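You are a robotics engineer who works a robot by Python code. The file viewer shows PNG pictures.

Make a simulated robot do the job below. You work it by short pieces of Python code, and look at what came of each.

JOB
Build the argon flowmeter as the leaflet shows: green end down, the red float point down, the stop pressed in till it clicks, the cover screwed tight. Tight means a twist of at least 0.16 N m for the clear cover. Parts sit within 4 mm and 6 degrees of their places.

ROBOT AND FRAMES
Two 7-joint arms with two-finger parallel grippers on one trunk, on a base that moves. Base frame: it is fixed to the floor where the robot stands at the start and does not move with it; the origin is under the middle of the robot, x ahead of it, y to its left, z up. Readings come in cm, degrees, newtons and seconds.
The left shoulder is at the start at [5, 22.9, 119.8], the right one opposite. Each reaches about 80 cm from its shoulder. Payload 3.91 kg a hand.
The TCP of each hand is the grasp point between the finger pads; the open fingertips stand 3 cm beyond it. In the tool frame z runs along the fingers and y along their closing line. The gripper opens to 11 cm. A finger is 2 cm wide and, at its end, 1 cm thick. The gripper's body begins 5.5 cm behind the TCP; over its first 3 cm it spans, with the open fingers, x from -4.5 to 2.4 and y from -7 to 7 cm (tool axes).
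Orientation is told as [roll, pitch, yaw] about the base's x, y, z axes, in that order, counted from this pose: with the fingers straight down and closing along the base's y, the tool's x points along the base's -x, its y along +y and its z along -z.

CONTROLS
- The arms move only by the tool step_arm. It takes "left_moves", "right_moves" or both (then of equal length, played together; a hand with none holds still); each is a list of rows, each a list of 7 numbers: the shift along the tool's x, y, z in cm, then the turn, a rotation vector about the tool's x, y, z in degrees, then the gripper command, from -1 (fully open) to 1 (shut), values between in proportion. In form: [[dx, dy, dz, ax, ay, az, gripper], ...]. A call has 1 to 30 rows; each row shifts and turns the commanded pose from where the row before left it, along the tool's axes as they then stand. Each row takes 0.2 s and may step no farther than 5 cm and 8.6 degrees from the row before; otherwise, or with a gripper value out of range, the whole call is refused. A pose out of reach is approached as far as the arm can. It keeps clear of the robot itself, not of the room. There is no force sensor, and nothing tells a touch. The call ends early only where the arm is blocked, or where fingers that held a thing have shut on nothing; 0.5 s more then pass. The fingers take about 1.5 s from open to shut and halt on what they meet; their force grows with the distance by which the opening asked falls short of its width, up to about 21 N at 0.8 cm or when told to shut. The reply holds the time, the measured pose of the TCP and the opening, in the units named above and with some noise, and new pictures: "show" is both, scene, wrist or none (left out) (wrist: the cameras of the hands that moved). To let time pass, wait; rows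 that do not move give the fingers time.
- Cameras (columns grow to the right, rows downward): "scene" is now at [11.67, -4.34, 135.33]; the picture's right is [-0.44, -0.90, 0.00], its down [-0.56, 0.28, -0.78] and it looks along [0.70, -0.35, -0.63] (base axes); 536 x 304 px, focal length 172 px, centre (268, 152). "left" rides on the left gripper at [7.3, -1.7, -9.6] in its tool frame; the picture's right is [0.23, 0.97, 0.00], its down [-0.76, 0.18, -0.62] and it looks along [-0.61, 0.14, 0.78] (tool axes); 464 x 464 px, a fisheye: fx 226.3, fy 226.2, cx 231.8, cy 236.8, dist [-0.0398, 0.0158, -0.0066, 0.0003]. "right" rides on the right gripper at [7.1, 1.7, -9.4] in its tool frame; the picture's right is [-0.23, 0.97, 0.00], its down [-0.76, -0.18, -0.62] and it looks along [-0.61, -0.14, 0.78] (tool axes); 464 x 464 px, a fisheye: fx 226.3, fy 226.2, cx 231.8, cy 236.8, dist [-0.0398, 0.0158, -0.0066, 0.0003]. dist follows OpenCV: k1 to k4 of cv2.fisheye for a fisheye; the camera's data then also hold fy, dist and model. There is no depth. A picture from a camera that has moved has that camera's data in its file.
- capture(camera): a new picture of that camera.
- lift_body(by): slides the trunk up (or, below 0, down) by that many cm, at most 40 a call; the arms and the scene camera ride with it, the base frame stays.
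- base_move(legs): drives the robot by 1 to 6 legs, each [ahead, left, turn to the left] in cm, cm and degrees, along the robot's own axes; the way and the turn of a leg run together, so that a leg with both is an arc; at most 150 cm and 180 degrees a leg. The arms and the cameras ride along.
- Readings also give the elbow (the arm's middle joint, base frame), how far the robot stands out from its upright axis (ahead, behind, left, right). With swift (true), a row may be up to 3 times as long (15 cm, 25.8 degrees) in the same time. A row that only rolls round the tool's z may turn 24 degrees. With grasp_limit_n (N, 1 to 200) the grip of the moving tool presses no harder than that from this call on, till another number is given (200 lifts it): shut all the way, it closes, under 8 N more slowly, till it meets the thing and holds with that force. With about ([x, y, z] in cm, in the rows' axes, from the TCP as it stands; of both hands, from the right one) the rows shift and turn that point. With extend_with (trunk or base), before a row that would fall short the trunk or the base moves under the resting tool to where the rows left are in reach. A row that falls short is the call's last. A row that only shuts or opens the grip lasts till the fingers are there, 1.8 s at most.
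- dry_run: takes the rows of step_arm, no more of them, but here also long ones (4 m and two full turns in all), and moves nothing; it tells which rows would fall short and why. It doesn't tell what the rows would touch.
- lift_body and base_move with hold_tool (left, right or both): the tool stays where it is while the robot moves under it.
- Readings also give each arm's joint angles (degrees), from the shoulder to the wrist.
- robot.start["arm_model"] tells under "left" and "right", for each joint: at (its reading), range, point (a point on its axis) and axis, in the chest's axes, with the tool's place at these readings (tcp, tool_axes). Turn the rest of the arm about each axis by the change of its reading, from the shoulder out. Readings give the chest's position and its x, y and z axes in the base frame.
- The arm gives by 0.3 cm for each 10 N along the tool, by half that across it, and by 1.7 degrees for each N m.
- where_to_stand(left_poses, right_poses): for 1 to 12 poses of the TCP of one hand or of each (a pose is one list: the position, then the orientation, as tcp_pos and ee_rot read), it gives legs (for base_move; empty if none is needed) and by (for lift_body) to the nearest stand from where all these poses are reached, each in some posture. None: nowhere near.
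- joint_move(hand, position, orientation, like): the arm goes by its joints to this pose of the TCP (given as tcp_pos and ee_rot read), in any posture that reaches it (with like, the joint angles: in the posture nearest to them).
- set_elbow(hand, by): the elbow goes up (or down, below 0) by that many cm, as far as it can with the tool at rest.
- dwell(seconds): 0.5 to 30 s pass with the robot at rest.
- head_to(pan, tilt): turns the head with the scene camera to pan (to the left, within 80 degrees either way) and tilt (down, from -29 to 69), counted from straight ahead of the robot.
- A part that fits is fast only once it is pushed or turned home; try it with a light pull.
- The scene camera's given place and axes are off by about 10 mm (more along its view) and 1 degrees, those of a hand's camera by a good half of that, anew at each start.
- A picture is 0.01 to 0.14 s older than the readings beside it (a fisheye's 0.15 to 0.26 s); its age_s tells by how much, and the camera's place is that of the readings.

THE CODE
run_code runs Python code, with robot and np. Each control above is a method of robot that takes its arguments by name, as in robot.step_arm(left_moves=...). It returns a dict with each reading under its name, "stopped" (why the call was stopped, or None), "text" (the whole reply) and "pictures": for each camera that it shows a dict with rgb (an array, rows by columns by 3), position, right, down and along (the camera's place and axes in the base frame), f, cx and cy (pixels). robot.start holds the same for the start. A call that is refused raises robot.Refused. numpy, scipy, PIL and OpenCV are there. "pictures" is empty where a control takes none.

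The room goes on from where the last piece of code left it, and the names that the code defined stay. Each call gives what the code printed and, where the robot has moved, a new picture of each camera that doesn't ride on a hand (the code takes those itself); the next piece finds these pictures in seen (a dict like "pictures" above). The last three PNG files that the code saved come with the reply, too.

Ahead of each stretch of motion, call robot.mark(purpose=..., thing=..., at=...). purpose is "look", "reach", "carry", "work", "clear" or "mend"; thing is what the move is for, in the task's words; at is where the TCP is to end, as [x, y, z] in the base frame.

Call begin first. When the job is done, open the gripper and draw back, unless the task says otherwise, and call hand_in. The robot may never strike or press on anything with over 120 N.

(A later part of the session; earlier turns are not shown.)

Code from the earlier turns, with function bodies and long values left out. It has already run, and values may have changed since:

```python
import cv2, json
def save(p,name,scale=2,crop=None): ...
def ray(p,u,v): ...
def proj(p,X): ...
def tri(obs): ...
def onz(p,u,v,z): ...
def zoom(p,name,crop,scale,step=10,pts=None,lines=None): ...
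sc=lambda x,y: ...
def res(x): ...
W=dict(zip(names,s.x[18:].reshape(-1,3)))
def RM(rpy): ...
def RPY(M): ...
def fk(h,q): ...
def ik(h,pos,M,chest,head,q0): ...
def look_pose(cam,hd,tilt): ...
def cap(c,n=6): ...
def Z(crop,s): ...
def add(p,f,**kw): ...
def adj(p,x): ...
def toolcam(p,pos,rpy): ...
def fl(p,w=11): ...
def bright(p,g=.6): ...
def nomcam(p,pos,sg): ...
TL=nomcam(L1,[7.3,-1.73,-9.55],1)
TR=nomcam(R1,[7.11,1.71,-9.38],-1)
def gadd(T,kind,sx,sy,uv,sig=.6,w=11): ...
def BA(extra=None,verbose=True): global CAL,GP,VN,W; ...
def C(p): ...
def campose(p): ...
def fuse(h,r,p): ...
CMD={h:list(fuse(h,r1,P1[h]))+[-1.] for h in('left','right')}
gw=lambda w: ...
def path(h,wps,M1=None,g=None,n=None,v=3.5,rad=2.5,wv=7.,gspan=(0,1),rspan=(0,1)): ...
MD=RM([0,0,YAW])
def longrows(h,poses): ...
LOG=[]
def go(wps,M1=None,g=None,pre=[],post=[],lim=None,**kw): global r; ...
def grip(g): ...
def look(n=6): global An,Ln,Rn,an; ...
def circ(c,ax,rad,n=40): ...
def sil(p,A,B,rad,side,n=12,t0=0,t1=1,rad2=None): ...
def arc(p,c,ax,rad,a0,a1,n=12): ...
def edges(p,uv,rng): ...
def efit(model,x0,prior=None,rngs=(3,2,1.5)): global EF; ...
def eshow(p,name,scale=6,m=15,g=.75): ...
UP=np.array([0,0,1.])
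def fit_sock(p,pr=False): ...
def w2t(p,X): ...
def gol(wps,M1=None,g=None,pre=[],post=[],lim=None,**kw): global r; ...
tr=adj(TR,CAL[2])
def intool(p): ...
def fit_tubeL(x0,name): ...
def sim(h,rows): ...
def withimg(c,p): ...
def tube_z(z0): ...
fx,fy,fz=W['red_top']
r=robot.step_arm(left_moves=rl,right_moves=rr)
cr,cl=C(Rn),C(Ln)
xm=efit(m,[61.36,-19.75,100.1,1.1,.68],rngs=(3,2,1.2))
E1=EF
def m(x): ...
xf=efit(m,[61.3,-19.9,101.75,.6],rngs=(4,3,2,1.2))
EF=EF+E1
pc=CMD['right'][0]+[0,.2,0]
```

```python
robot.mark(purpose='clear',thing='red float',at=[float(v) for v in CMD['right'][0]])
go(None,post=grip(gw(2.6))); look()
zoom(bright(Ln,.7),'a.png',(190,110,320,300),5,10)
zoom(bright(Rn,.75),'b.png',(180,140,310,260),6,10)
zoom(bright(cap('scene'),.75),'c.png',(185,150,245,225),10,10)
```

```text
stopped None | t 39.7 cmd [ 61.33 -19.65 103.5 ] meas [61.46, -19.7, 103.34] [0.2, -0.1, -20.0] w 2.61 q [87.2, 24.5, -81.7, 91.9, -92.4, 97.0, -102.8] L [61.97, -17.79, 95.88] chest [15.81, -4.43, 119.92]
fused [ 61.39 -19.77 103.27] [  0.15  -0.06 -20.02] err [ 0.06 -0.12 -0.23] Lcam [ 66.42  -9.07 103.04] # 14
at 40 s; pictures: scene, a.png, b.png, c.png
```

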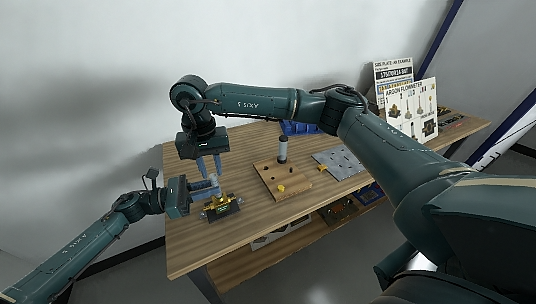

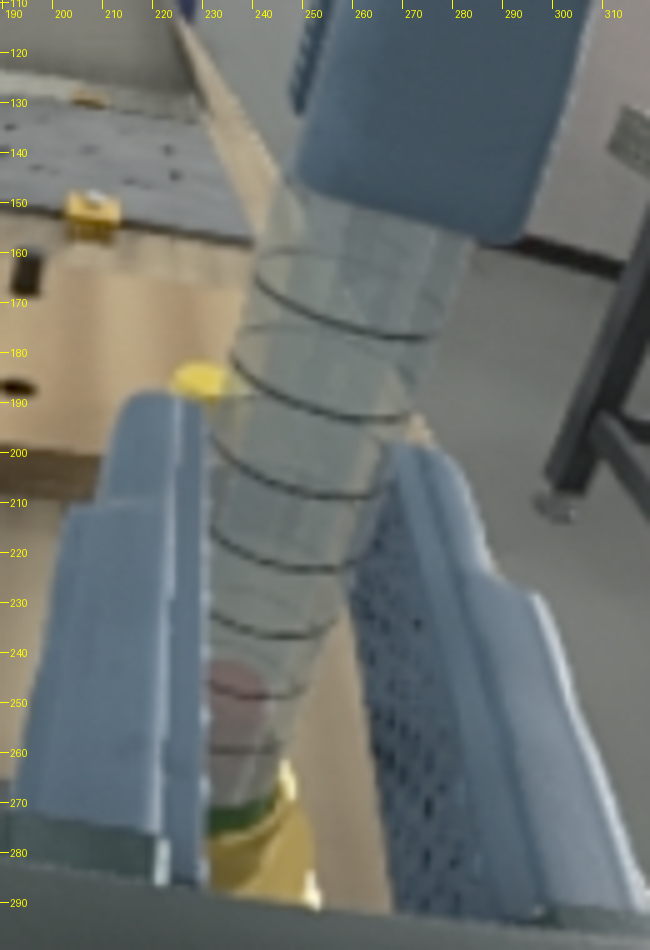

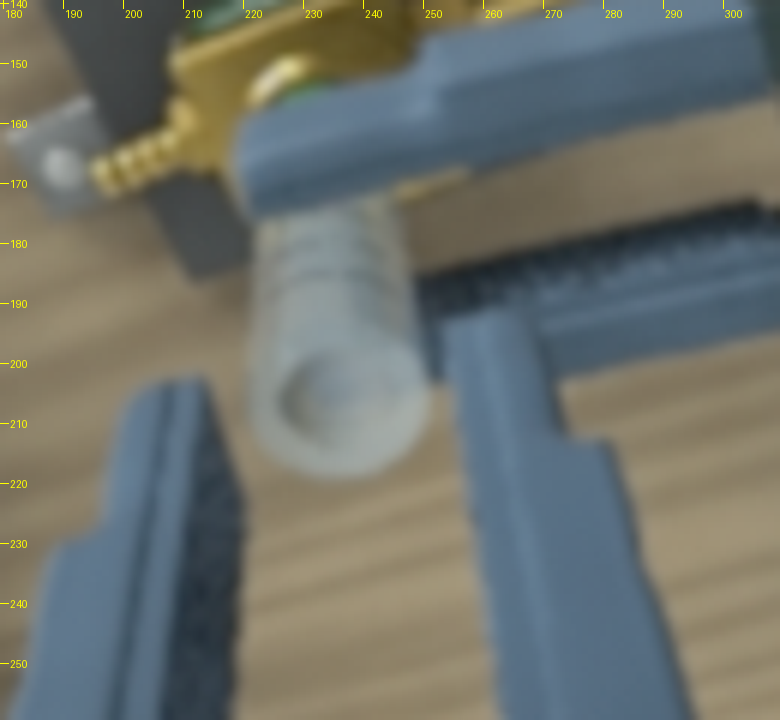

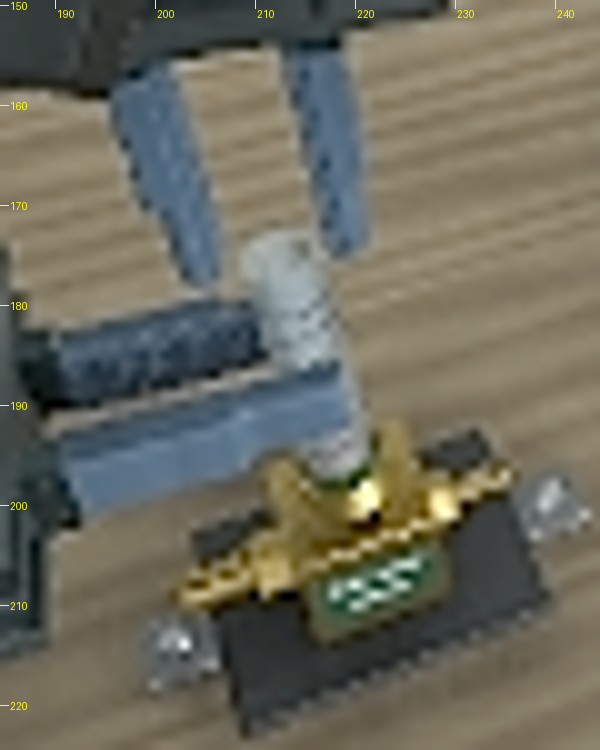

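```python
cl=C(Ln); print([ (z,proj(cl,[61.32,-19.8,z]).round(1)) for z in(92,92.5,93,93.5)])
CMD['right'][0]=CMD['right'][0]+[.02,-.13,-.13]; CMD['right'][1]=RM([.12,-.07,-20])
sx,sy,sz=W['stop_top']
robot.mark(purpose='reach',thing='yellow stop',at=[float(sx),float(sy),89.95])
go([CMD['right'][0]+[0,0,1.8],[56.5,-33,103],[sx,sy,96],[sx,sy,92.1]],MD,g=gw(4.2),rad=4); look()
cr,cl=C(Rn),C(Ln)
def m(x):
    T=np.array([x[0],x[1],sz]);B=T-UP*x[3]
    return [(cr,arc(cr,T,UP,x[2],90,270,20)),(cr,arc(cr,B,UP,x[2],-80,80,20))]
x=efit(m,[sx,sy,1.15,1.1],prior=lambda x:[(x[3]-1.15)/.03]); eshow(cr,'a.png',8,35)
print(w2t(Rn,[x[0],x[1],sz]))
zoom(bright(Ln,.75),'b.png',(195,140,265,210),10,10)
```

```text
[(92, array([232.6, 256.7])), (92.5, array([234.2, 251.6])), (93, array([235.8, 246.3])), (93.5, array([237.5, 240.7]))]
stopped None | t 42.8 cmd [ 54.53 -39.05  92.1 ] meas [54.47, -39.01, 92.15] [-0.1, -0.1, -19.9] w 4.24 q [72.8, 58.2, -84.2, 105.6, -101.2, 83.8, -122.4] L [61.97, -17.78, 95.89] chest [15.81, -4.42, 119.92]
fused [ 54.42 -39.    92.1 ] [ -0.06  -0.14 -19.9 ] err [-0.11  0.06 -0.  ] Lcam [ 66.42  -9.05 103.04] # 15
fit [ 54.398 -38.998   1.158   1.117] sd [0.011 0.011 0.008 0.042] med res 0.168
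[-0.01747147 -0.00343455  4.2011858 ]
at 43 s; pictures: scene, a.png, b.png
```

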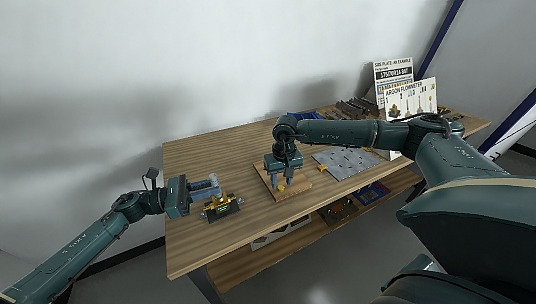

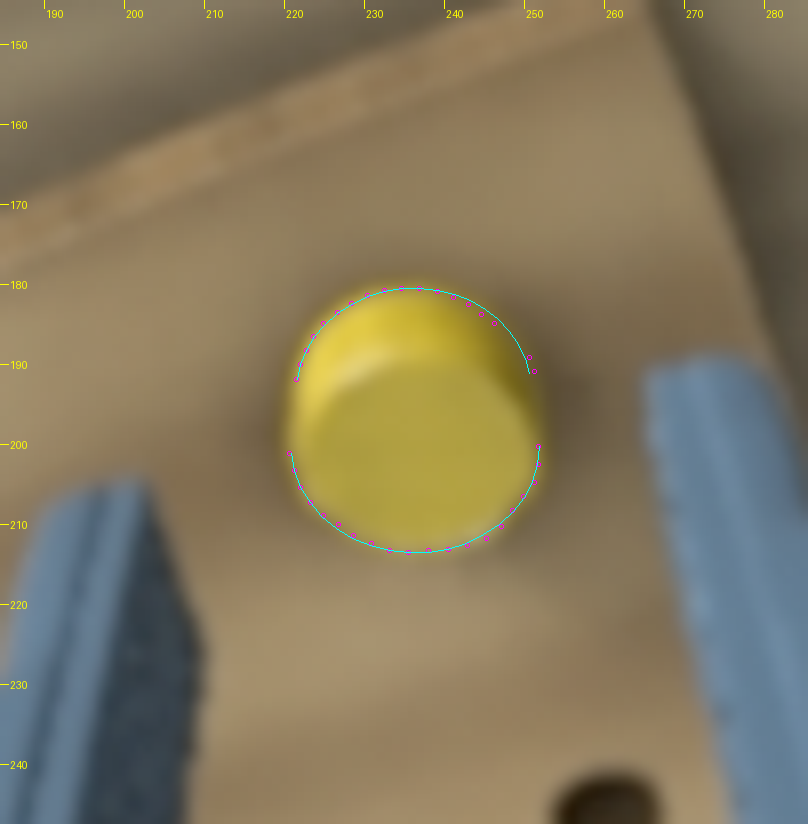

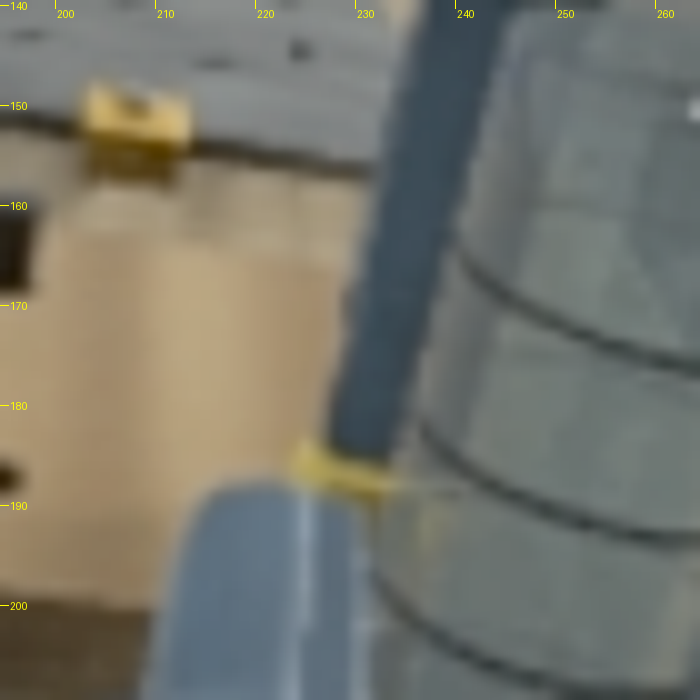

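```python
go([[sx,sy,89.95]],n=4,post=grip(1),lim=200); look()
zoom(bright(intool(Rn),.75),'c.png',(190,160,290,260),5,10,lines=[proj(tr,circ([0,0,2.05],UP,1.16))])
if 2.0<r['right_width']<2.5:
    robot.mark(purpose='carry',thing='yellow stop, to the mouth of the tube',at=[61.35,-19.76,104])
    go([[sx,sy,97],[60,-24,106.4],[61.35,-19.76,106.4],[61.35,-19.76,105.4]],rad=3.5,v=3); look()
    zoom(bright(Ln,.75),'a.png',(210,40,340,190),7,10)
    zoom(bright(Rn,.75),'b.png',(180,130,310,250),7,10)
```

```text
stopped None | t 44.6 cmd [ 54.53 -39.05  89.95] meas [54.47, -38.85, 90.03] [0.0, -0.1, -19.9] w 2.25 q [71.8, 57.2, -86.9, 104.0, -102.7, 80.5, -122.4] L [61.97, -17.78, 95.89] chest [15.84, -4.39, 119.91]
fused [ 54.47 -38.96  89.99] [  0.07  -0.11 -19.95] err [-0.06  0.09  0.04] Lcam [ 66.42  -9.05 103.04] # 16
stopped None | t 47.9 cmd [ 61.35 -19.76 105.4 ] meas [61.28, -19.55, 105.48] [0.0, -0.1, -19.9] w 2.25 q [88.8, 24.2, -80.6, 91.7, -91.0, 98.9, -102.6] L [61.97, -17.78, 95.89] chest [15.92, -4.47, 120.11]
fused [ 61.32 -19.58 105.45] [  0.06  -0.15 -19.93] err [-0.03  0.18  0.05] Lcam [ 66.42  -9.06 103.05] # 17
at 48 s; pictures: scene, c.png, a.png, b.png
```

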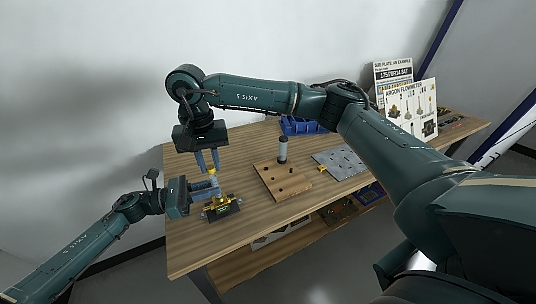

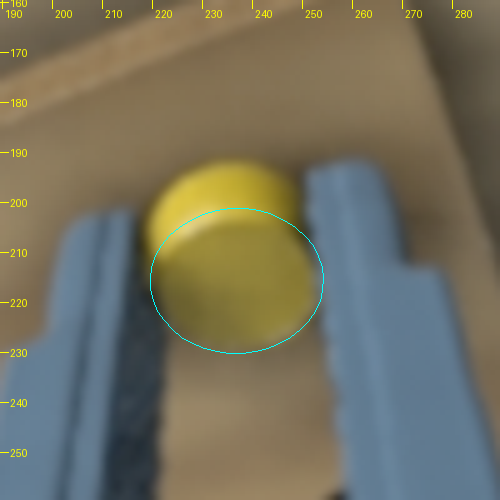

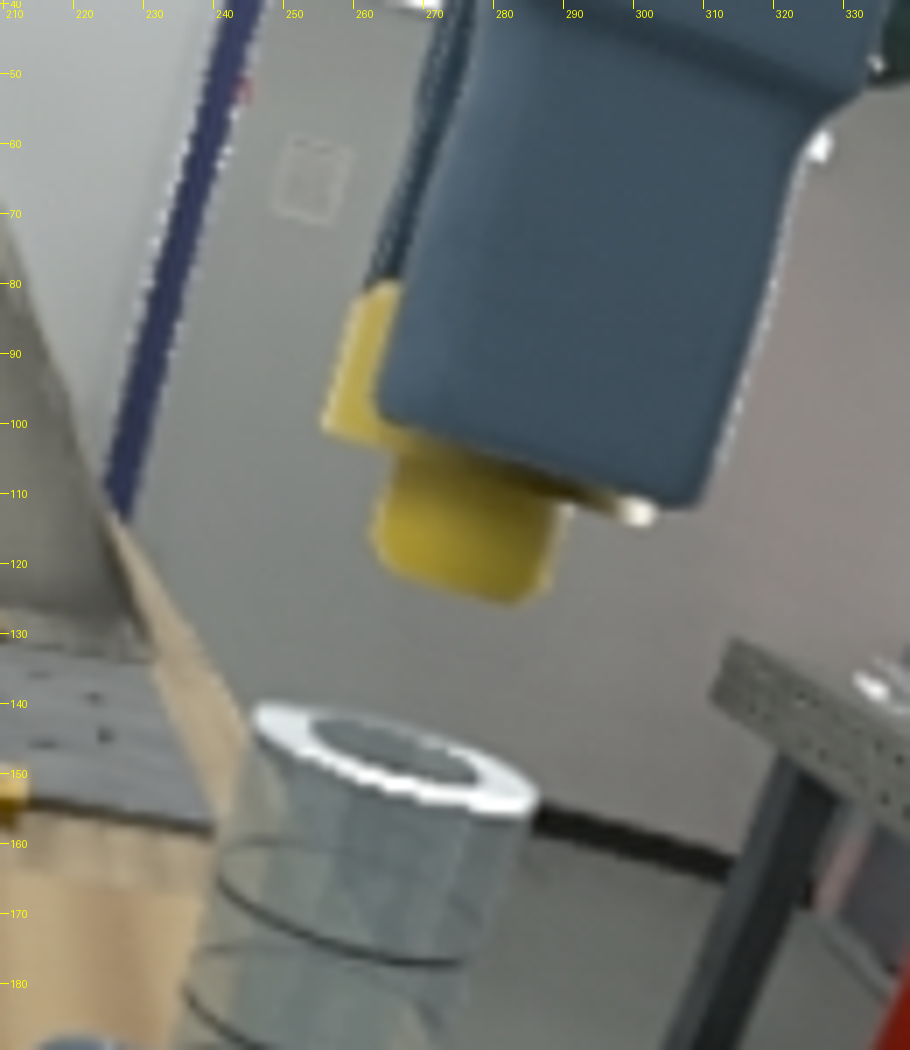

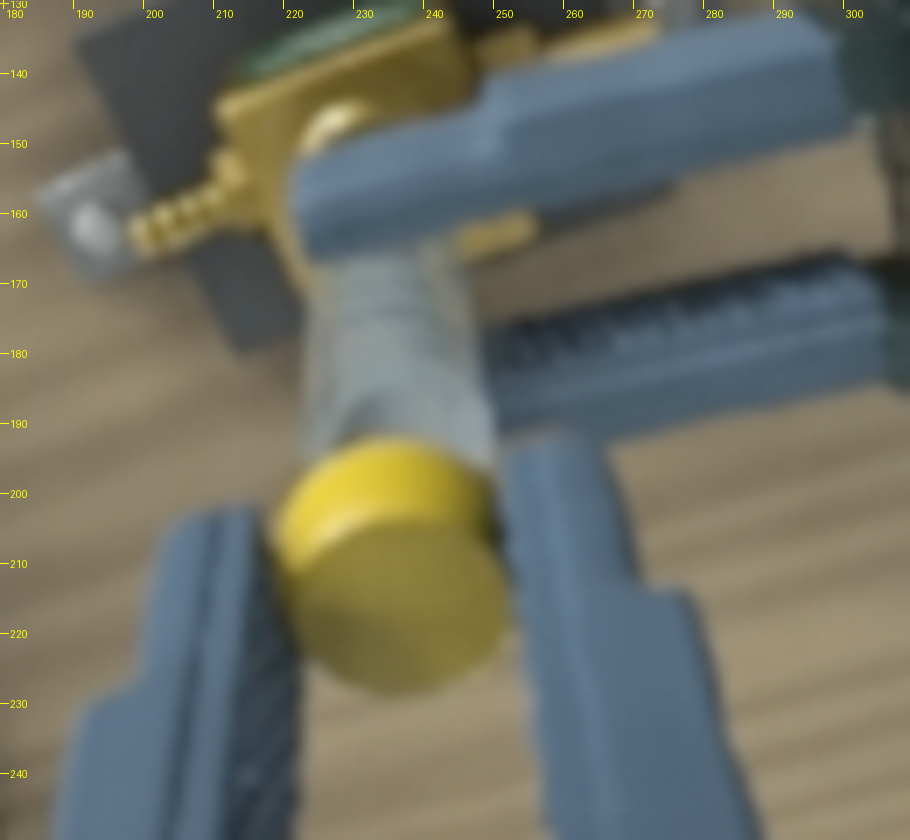

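```python
cr,cl=C(Rn),C(Ln)
def m(x):
    T=x[:3]
    return [(cl,arc(cl,T,UP,x[3],-180,175,40)),(cl,arc(cl,T,UP,x[4],-180,175,24))]+[(cr,sil(cr,T,T-UP*2,x[3],s,10)) for s in(1,-1)]
xm=efit(m,xm,rngs=(3,2,1.2)); E1=EF
def m(x):
    T=x[:3]  # underside of head
    return [(cl,sil(cl,T,T-UP*.55,x[3],s,8,.3,1)) for s in(1,-1)]+[(cl,arc(cl,T-UP*x[4],UP,.52,-55,55,8)),(cl,arc(cl,T,UP,1.15,-75,-45,4))]+[(cr,arc(cr,T,UP,1.14,-65,85,16)),(cr,arc(cr,T+UP*x[5],UP,1.1,120,250,16))]
xs=efit(m,[61.27,-19.65,102.15,.66,.8,1.15],rngs=(3,2,1.2)); EF=EF+E1
eshow(cl,'a.png',9);eshow(cr,'b.png',10)
print('stop in tool',w2t(Rn,xs[:3]),'mouth in tool',w2t(Rn,xm[:3]),'delta',xm[:3]-xs[:3])
```

```text
fit [ 61.398 -19.621 100.057   1.093   0.668] sd [0.007 0.008 0.004 0.005 0.009] med res 0.156
fit [ 61.38  -19.652 102.024   0.595   0.567   1.219] sd [0.01  0.009 0.027 0.01  0.028 0.024] med res 0.105
stop in tool [-0.0237234  -0.03998217  3.39874121] mouth in tool [-0.02343892 -0.00848028  5.36594488] delta [ 0.01848923  0.03089155 -1.96712648]
at 48 s; pictures: a.png, b.png
```

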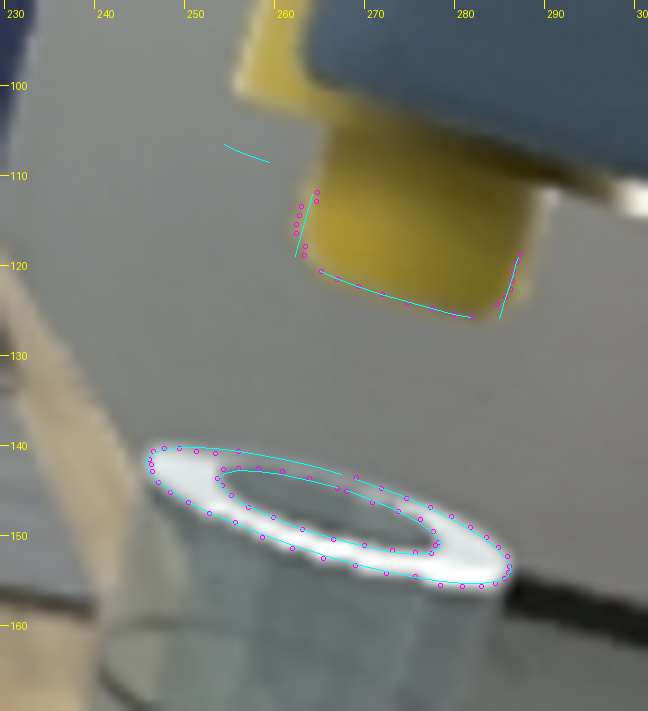

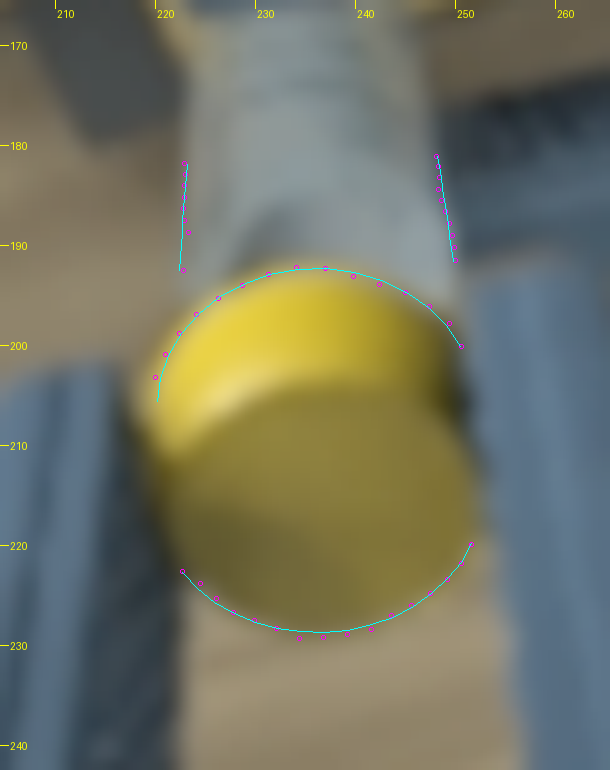

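```python
pc=CMD['right'][0]+[.02,.02,0]
robot.mark(purpose='work',thing='yellow stop, pressed in till it clicks',at=[float(v) for v in pc-[0,0,2.3]])
go([pc-[0,0,2.3]],n=7); look()
def stopview(n1='a.png',n2='b.png'):
    c=C(Ln)
    zoom(bright(c,.75),n1,(225,100,315,185),10,10,lines=[proj(c,arc(c,xm[:3],UP,1.1,-90,90))])
    if n2: zoom(bright(Rn,.75),n2,(200,170,280,250),7,10)
stopview()
```

```text
stopped None | t 49.6 cmd [ 61.37 -19.74 103.1 ] meas [61.26, -19.76, 103.24] [-0.1, -0.2, -19.9] w 2.25 q [86.8, 24.6, -81.8, 92.3, -92.9, 96.9, -102.7] L [61.94, -17.79, 95.89] chest [15.89, -4.47, 120.12]
fused [ 61.24 -19.77 103.27] [ -0.09  -0.26 -19.9 ] err [-0.13 -0.03  0.17] Lcam [ 66.31  -9.12 102.96] # 18
at 50 s; pictures: scene, a.png, b.png
```

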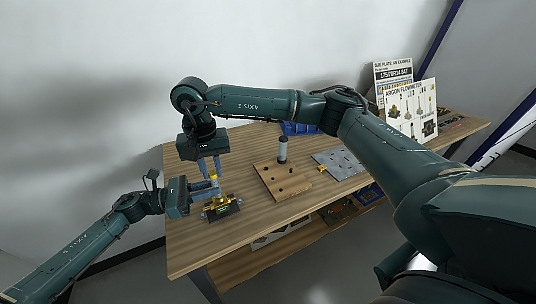

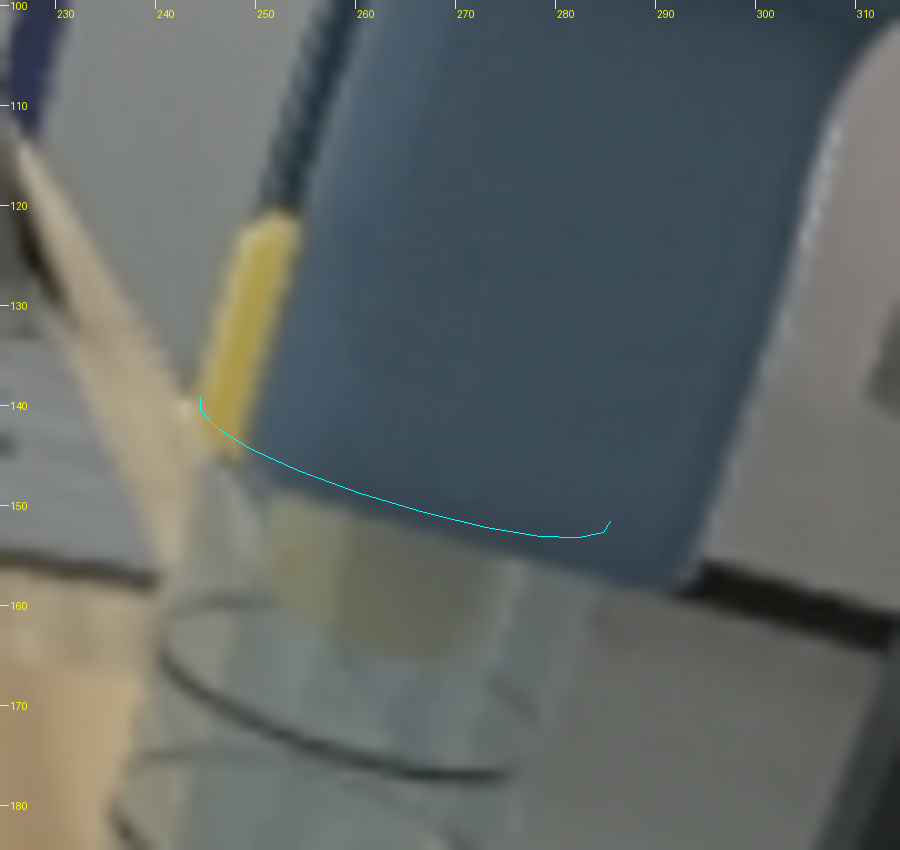

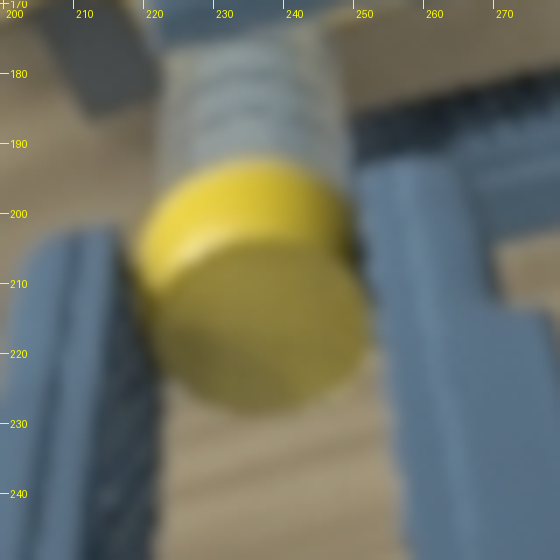

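```python
go([pc-[0,0,3.0]],n=3); look()
stopview()
```

```text
stopped None | t 50.4 cmd [ 61.37 -19.74 102.4 ] meas [61.25, -19.74, 103.22] [0.2, -0.5, -20.0] w 2.27 q [86.7, 24.7, -81.8, 92.3, -93.1, 96.7, -102.8] L [61.94, -17.78, 95.88] chest [15.7, -4.31, 119.94]
fused [ 61.25 -19.72 103.28] [  0.22  -0.49 -19.98] err [-0.12  0.02  0.88] Lcam [ 66.3   -9.1  102.94] # 19
at 50 s; pictures: scene, a.png, b.png
```

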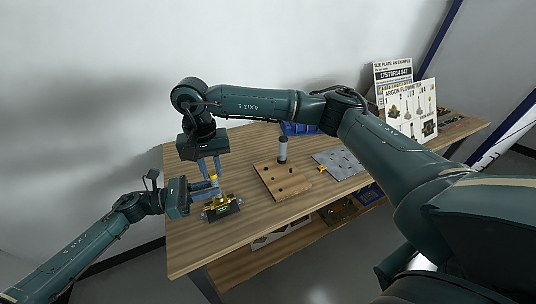

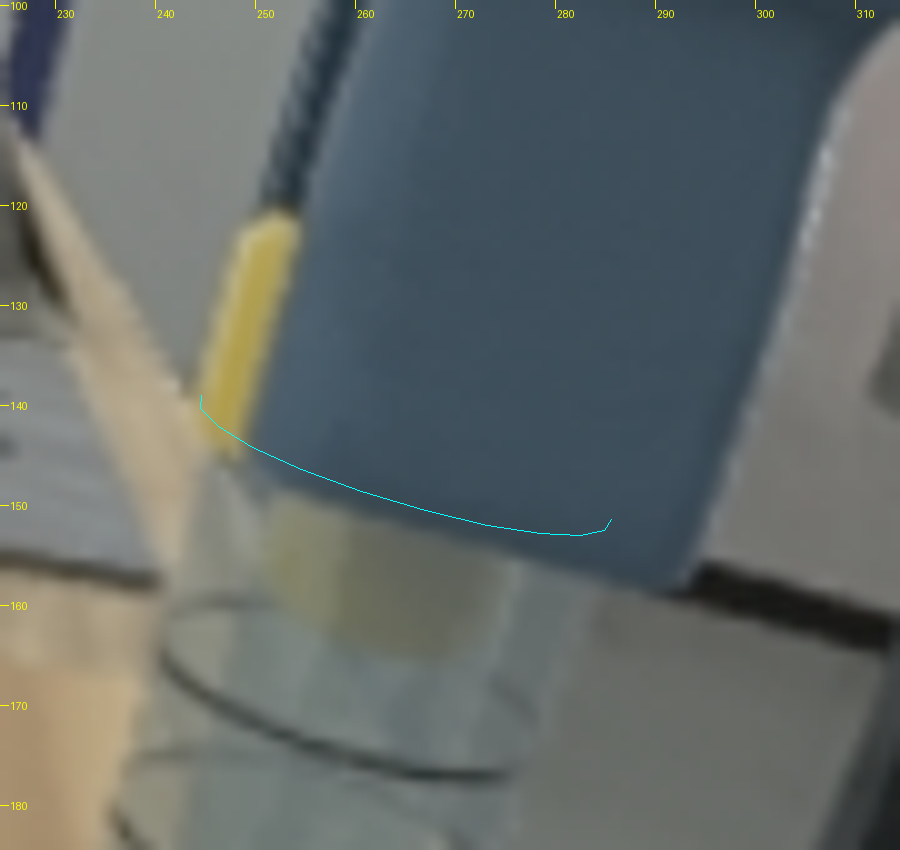

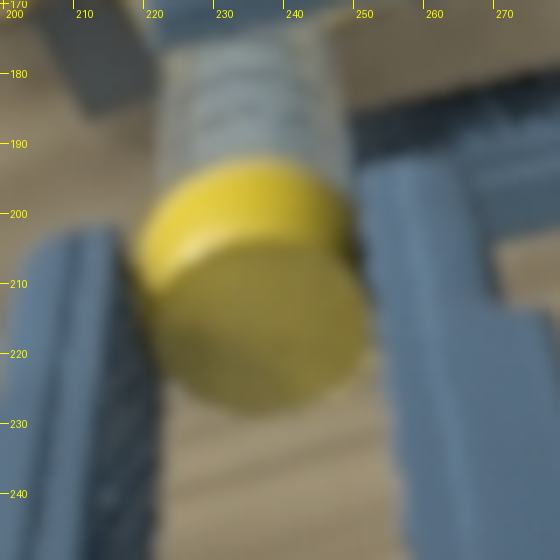

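```python
robot.mark(purpose='work',thing='yellow stop, light pull to check the click',at=[float(pc[0]),float(pc[1]),103.42])
go([[pc[0],pc[1],103.42]],n=4); look()
stopview()
def shift(p,q,box):
    a=cv2.cvtColor(p['img'],cv2.COLOR_RGB2GRAY);b=cv2.cvtColor(q['img'],cv2.COLOR_RGB2GRAY)
    w=np.array([[1,0,box[0]],[0,1,box[1]]],np.float32)
    cc,w=cv2.findTransformECC(a[box[1]:box[3],box[0]:box[2]].copy(),b,w,cv2.MOTION_TRANSLATION,(3,100,1e-6),None,3); return (w[:,2]-box[:2]).round(2),round(cc,3)
print('head',shift(LOG[19][5],Ln,(243,115,262,132)),'rings',shift(LOG[19][5],Ln,(243,168,272,196)),'bg',shift(LOG[19][5],Ln,(165,125,225,172)))
```

```text
stopped None | t 51.4 cmd [ 61.37 -19.74 103.42] meas [61.29, -19.74, 103.23] [0.0, -0.3, -19.9] w 2.29 q [86.8, 24.6, -81.8, 92.3, -92.9, 96.9, -102.7] L [61.96, -17.79, 95.89] chest [15.93, -4.43, 120.09]
fused [ 61.25 -19.73 103.26] [  0.01  -0.31 -19.9 ] err [-0.12  0.01 -0.16] Lcam [ 66.34  -9.12 102.94] # 20
head (array([ 0.13, -0.42]), 0.995) rings (array([-0.27, -0.11]), 0.989) bg (array([-0.14,  0.13]), 0.994)
at 51 s; pictures: scene, a.png, b.png
```

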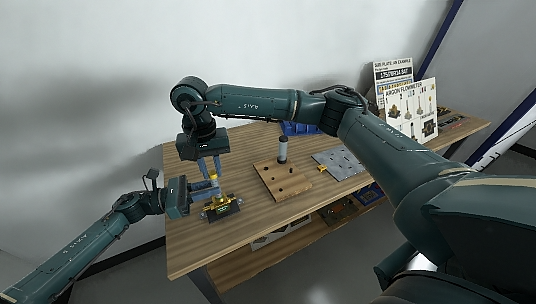

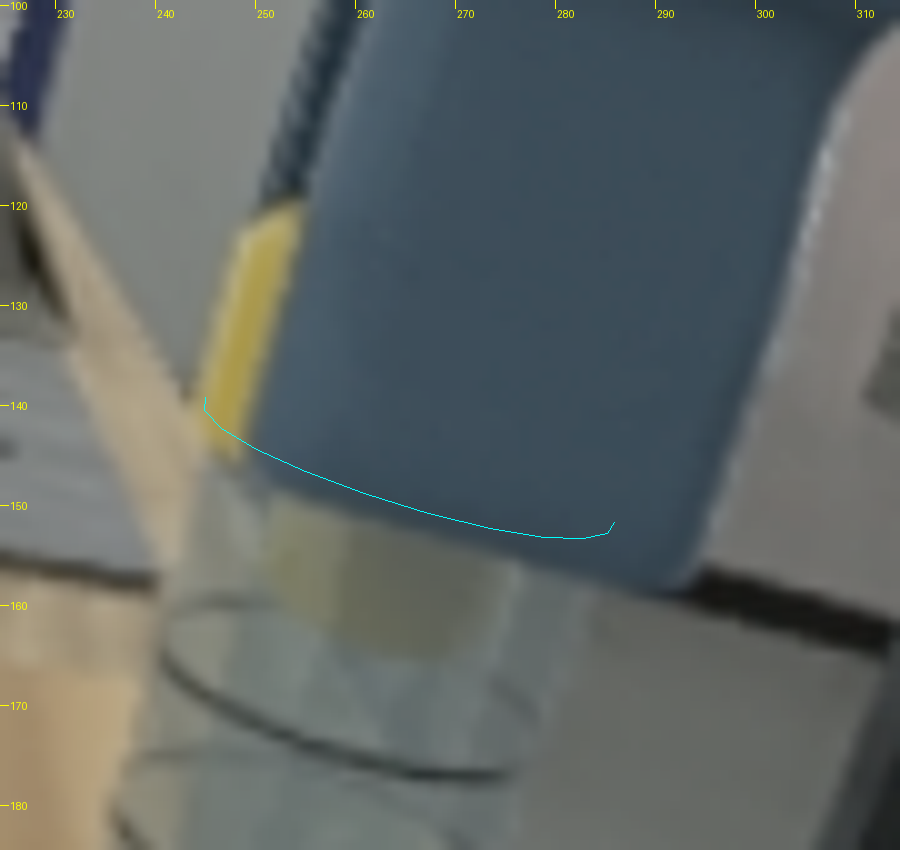

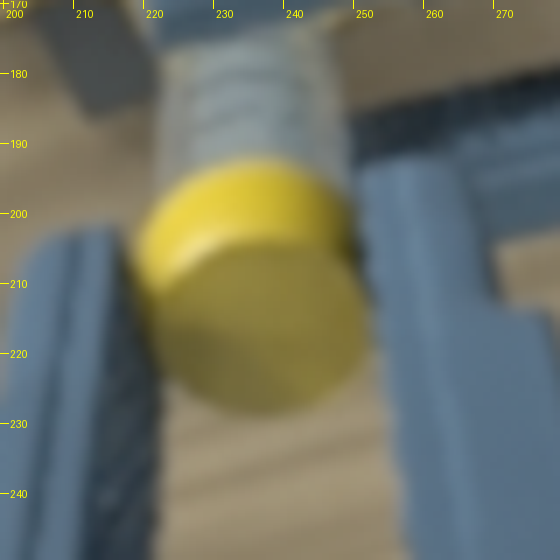

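```python
cx_,cy_,cz_=W['cover_top'];print(W['cover_top'])
robot.mark(purpose='clear',thing='yellow stop and tube',at=[float(pc[0]),float(pc[1]),106])
go(None,post=grip(gw(3.6)))
rr,er=path('right',[[pc[0],pc[1],106.6],[cx_,cy_,106],[cx_,cy_,102.3]],MD,g=gw(5.4),rad=2.2,n=15)
Mleft=CMD['left'][1]; pL=CMD['left'][0]-Mleft[:,2]*5+[0,0,-.5]
CMD['left'][2]=gw(3.6)
rl,el=path('left',[pL],g=gw(9),n=7)
rl=grip(gw(3.6))*3+rl; rl=rl+grip(gw(9))*(len(rr)-len(rl))
d=robot.dry_run(left_moves=rl,right_moves=rr);print(d['text'])
if 'every row' in d['text']:
    robot.mark(purpose='reach',thing='clear cover',at=[float(cx_),float(cy_),99])
    r=robot.step_arm(left_moves=rl,right_moves=rr); CMD['left']=el;CMD['right']=er; print(r['stopped'],r['left_tcp_pos'],r['right_tcp_pos'],r['right_width'])
    look(); zoom(bright(Ln,.75),'a.png',(130,50,330,290),4,10);zoom(bright(Rn,.7),'b.png',(170,130,310,270),6,10)
```

```text
[ 65.85092302 -49.31797007  98.01621064]
stopped None | t 52.3 cmd [ 61.37 -19.74 103.42] meas [61.3, -19.75, 103.51] [0.1, -0.2, -19.9] w 3.55 q [86.9, 24.6, -81.7, 92.2, -92.8, 97.0, -102.7] L [61.97, -17.78, 95.89] chest [15.93, -4.43, 120.11]
every row is in reach
None [63.43, -13.13, 95.25] [65.63, -49.34, 102.2] 5.34
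fused [ 65.66 -49.35 102.26] [ -0.19  -0.19 -19.89] err [-0.19 -0.03 -0.04] Lcam [ 67.78  -4.43 102.54] # 21
at 56 s; pictures: scene, a.png, b.png
```

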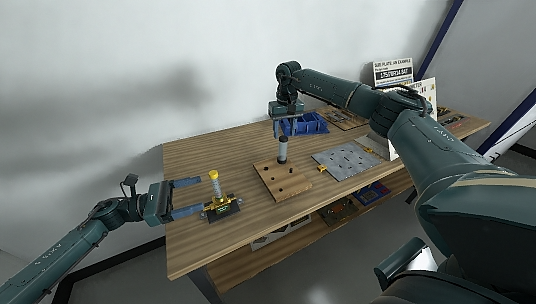

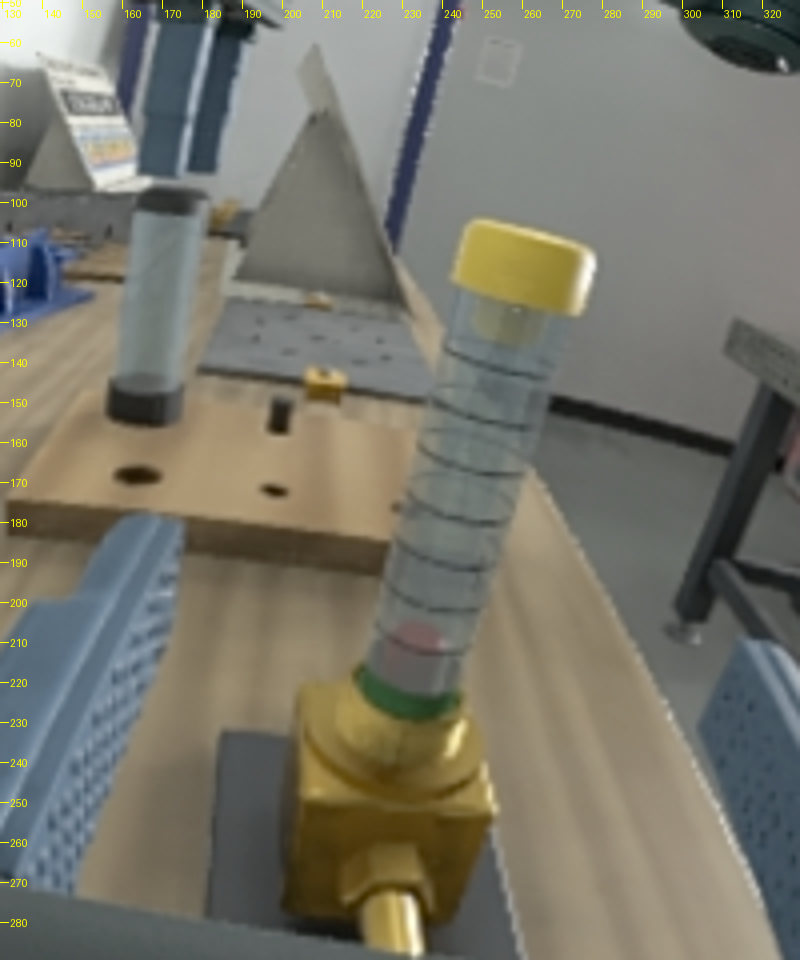

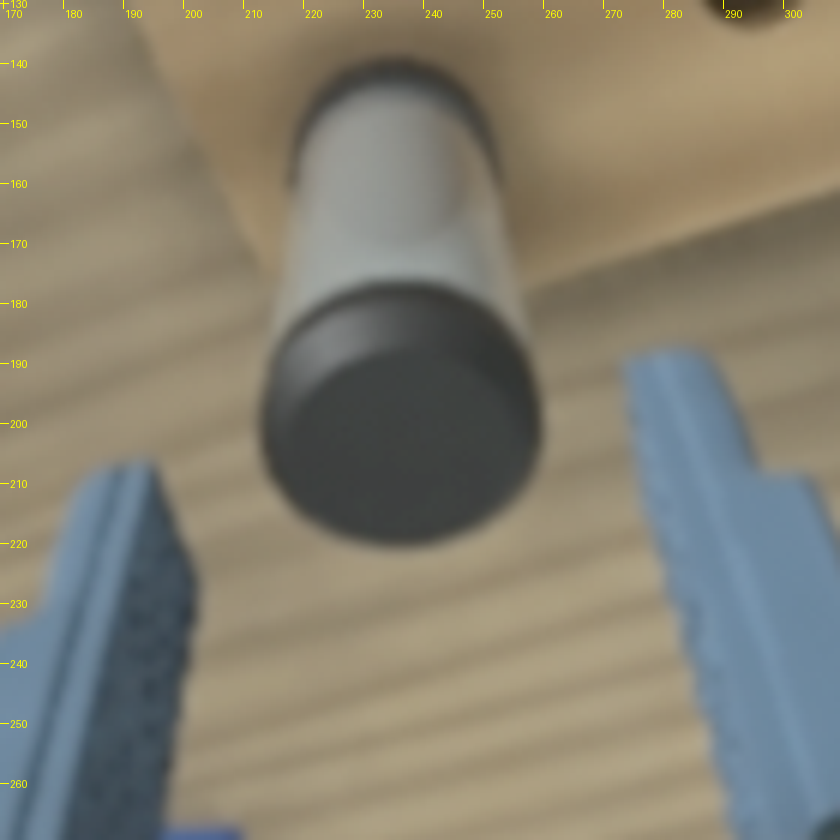

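```python
L6=Ln
add(L6,Z((130,50),4),black_top=(281,402),plateBR=(220,732),rack_bl_top=(7,498))
BA(verbose=False); SK=W['sock_top'].copy(); tl=adj(TL,CAL[1]);tr=adj(TR,CAL[2])
cr,cl=C(Rn),C(Ln)
def m(x):
    T=x[:3];B=np.array([x[3],x[4],86.68]);ax=(T-B)/np.linalg.norm(T-B)
    return [(cr,arc(cr,T-ax*x[7],ax,x[5],-80,80,20)),(cr,arc(cr,T-ax*.3,ax,x[5],90,130,6)),(cr,arc(cr,T-ax*.3,ax,x[5],230,270,6)),(cr,arc(cr,T,ax,x[8],150,210,8)),(cr,arc(cr,T,ax,x[8],10,70,8)),(cr,arc(cr,B,ax,x[6],-80,80,20)),
            (cl,arc(cl,T,ax,x[8],130,230,6)),(cl,arc(cl,T-ax*x[7],ax,x[5],-50,50,6))]+[(cl,sil(cl,B,B+ax*1.6,x[6],s,5,.15,.85)) for s in(1,-1)]+[(cl,sil(cl,T-ax*.4,T-ax*.9,x[5],s,3)) for s in(1,-1)]
xc=efit(m,[65.75,-49.35,98.05,65.75,-49.35,1.72,1.9,1.2,1.5],rngs=(3,2,1.2)); eshow(cr,'a.png',8);eshow(cl,'b.png',10)
print(w2t(Rn,xc[:3]),w2t(Rn,[xc[3],xc[4],86.68]))
v=SK-cl['position'];v[2]=0;v/=np.linalg.norm(v);latL=np.cross(UP,v);vL=v;print(latL)
def m(x):
    T=SK+latL*x[0]+UP*x[1]; F=SK+latL*x[4]+UP*x[5]
    return [(cl,sil(cl,T-UP*.25,T-UP*1.0,x[2],s,8)) for s in(1,-1)]+[(cl,arc(cl,T,UP,x[2]-.1,130,230,8)),(cl,arc(cl,T-UP*x[3],UP,x[2],-60,60,8))]+[(cl,arc(cl,F,UP,1.1,-70,70,14))]
xst=efit(m,[0,10.15,1.15,1.2,0,.65],rngs=(3,2,1.2)); eshow(cl,'c.png',6)
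```

```text
97.22174893799377 
 [[ 0.94  0.66  1.    0.29  1.19  0.21]
 [-0.72  0.03  0.18  0.17 -0.42  0.36]
 [-0.28 -0.07 -1.57 -0.13 -0.45  0.27]] 
 [[0.2  0.2  0.15 0.17 0.17 0.12]
 [0.02 0.04 0.05 0.09 0.07 0.08]
 [0.02 0.04 0.06 0.09 0.08 0.08]]
fit [ 65.742 -49.404  98.711  65.78  -49.43    1.749   1.972   1.267   1.408] sd [0.016 0.012 0.032 0.016 0.018 0.009 0.014 0.032 0.01 ] med res 0.192
[-0.03819037 -0.01467592  3.61056604] [-0.02400087  0.01392068 15.64120237]
[ 0.90482585 -0.42578185  0.        ]
fit [-0.03  10.126  1.208  1.214  0.021  0.611] sd [0.006 0.009 0.006 0.013 0.019 0.011] med res 0.087
at 56 s; pictures: a.png, b.png, c.png
```

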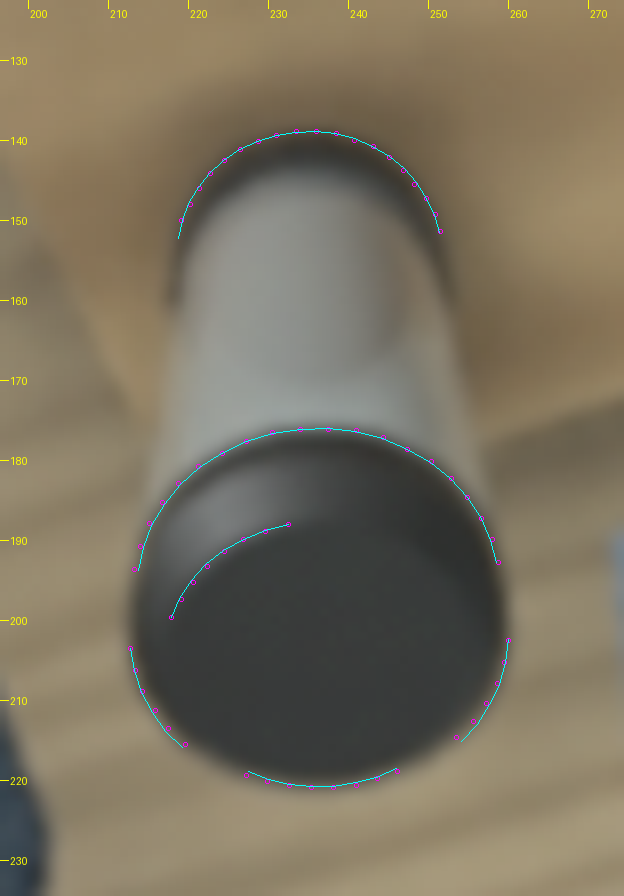

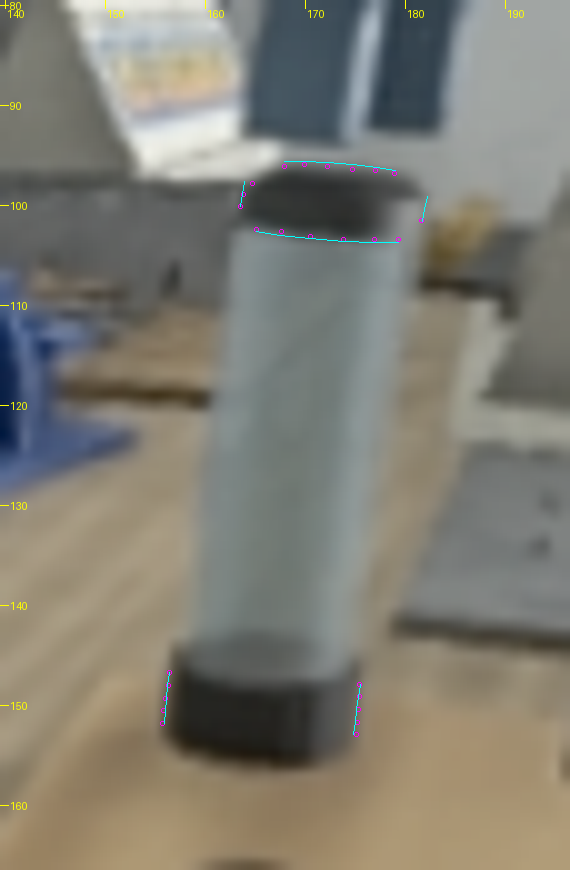

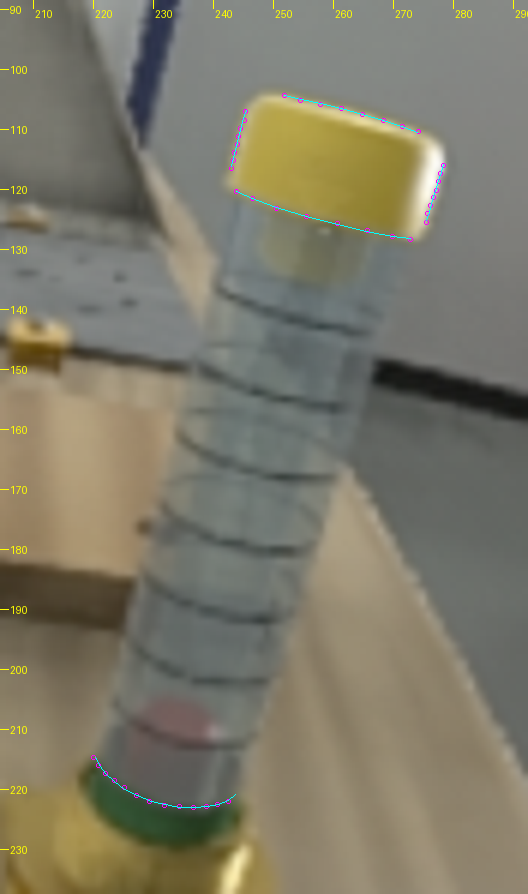

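```python
p0=CMD['right'][0]+[.03,-.02,0]
go([p0-[0,0,3.2]],n=5,post=grip(1)); look()
Rg=Rn
zoom(bright(intool(Rn),.7),'c.png',(180,140,300,270),5,10,lines=[proj(tr,circ([0,0,.41],UP,1.41)),proj(tr,circ([0,0,12.44],UP,1.97))])
if 3.1<r['right_width']<3.7:
    wps=[[p0[0],p0[1],110],[62.5,-27,116.3],[61.38,-19.9,116.3],[61.38,-19.9,115.9]]
    d=robot.dry_run(right_moves=path('right',wps,rad=4,v=2.6)[0]);print(d['text'])
    if 'every row' in d['text']:
        robot.mark(purpose='carry',thing='clear cover, over the tube onto the body',at=[61.3,-19.86,103])
        go(wps,rad=4,v=2.6); look()
        zoom(bright(Ln,.75),'a.png',(140,20,330,200),5,10)
        zoom(bright(Rn,.7),'b.png',(170,100,310,270),5,10)
```

```text
stopped None | t 57.7 cmd [ 65.88 -49.34  99.1 ] meas [65.78, -49.25, 99.0] [-0.1, 0.0, -19.9] w 3.47 q [82.7, 45.7, -80.7, 65.6, -96.5, 91.6, -150.5] L [63.43, -13.14, 95.25] chest [15.93, -4.42, 120.11]
fused [ 65.79 -49.21  99.01] [ -0.09  -0.04 -19.94] err [-0.09  0.13 -0.09] Lcam [ 67.78  -4.43 102.55] # 22
every row is in reach
stopped None | t 62.6 cmd [ 61.38 -19.9  115.9 ] meas [61.22, -19.67, 115.93] [-0.1, 0.0, -19.9] w 3.47 q [107.2, 22.6, -86.5, 85.1, -74.9, 101.3, -105.4] L [63.44, -13.14, 95.25] chest [15.81, -4.35, 119.87]
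fused [ 61.23 -19.68 115.95] [ -0.08  -0.1  -19.92] err [-0.15  0.22  0.05] Lcam [ 67.78  -4.43 102.54] # 23
at 63 s; pictures: scene, c.png, a.png, b.png
```

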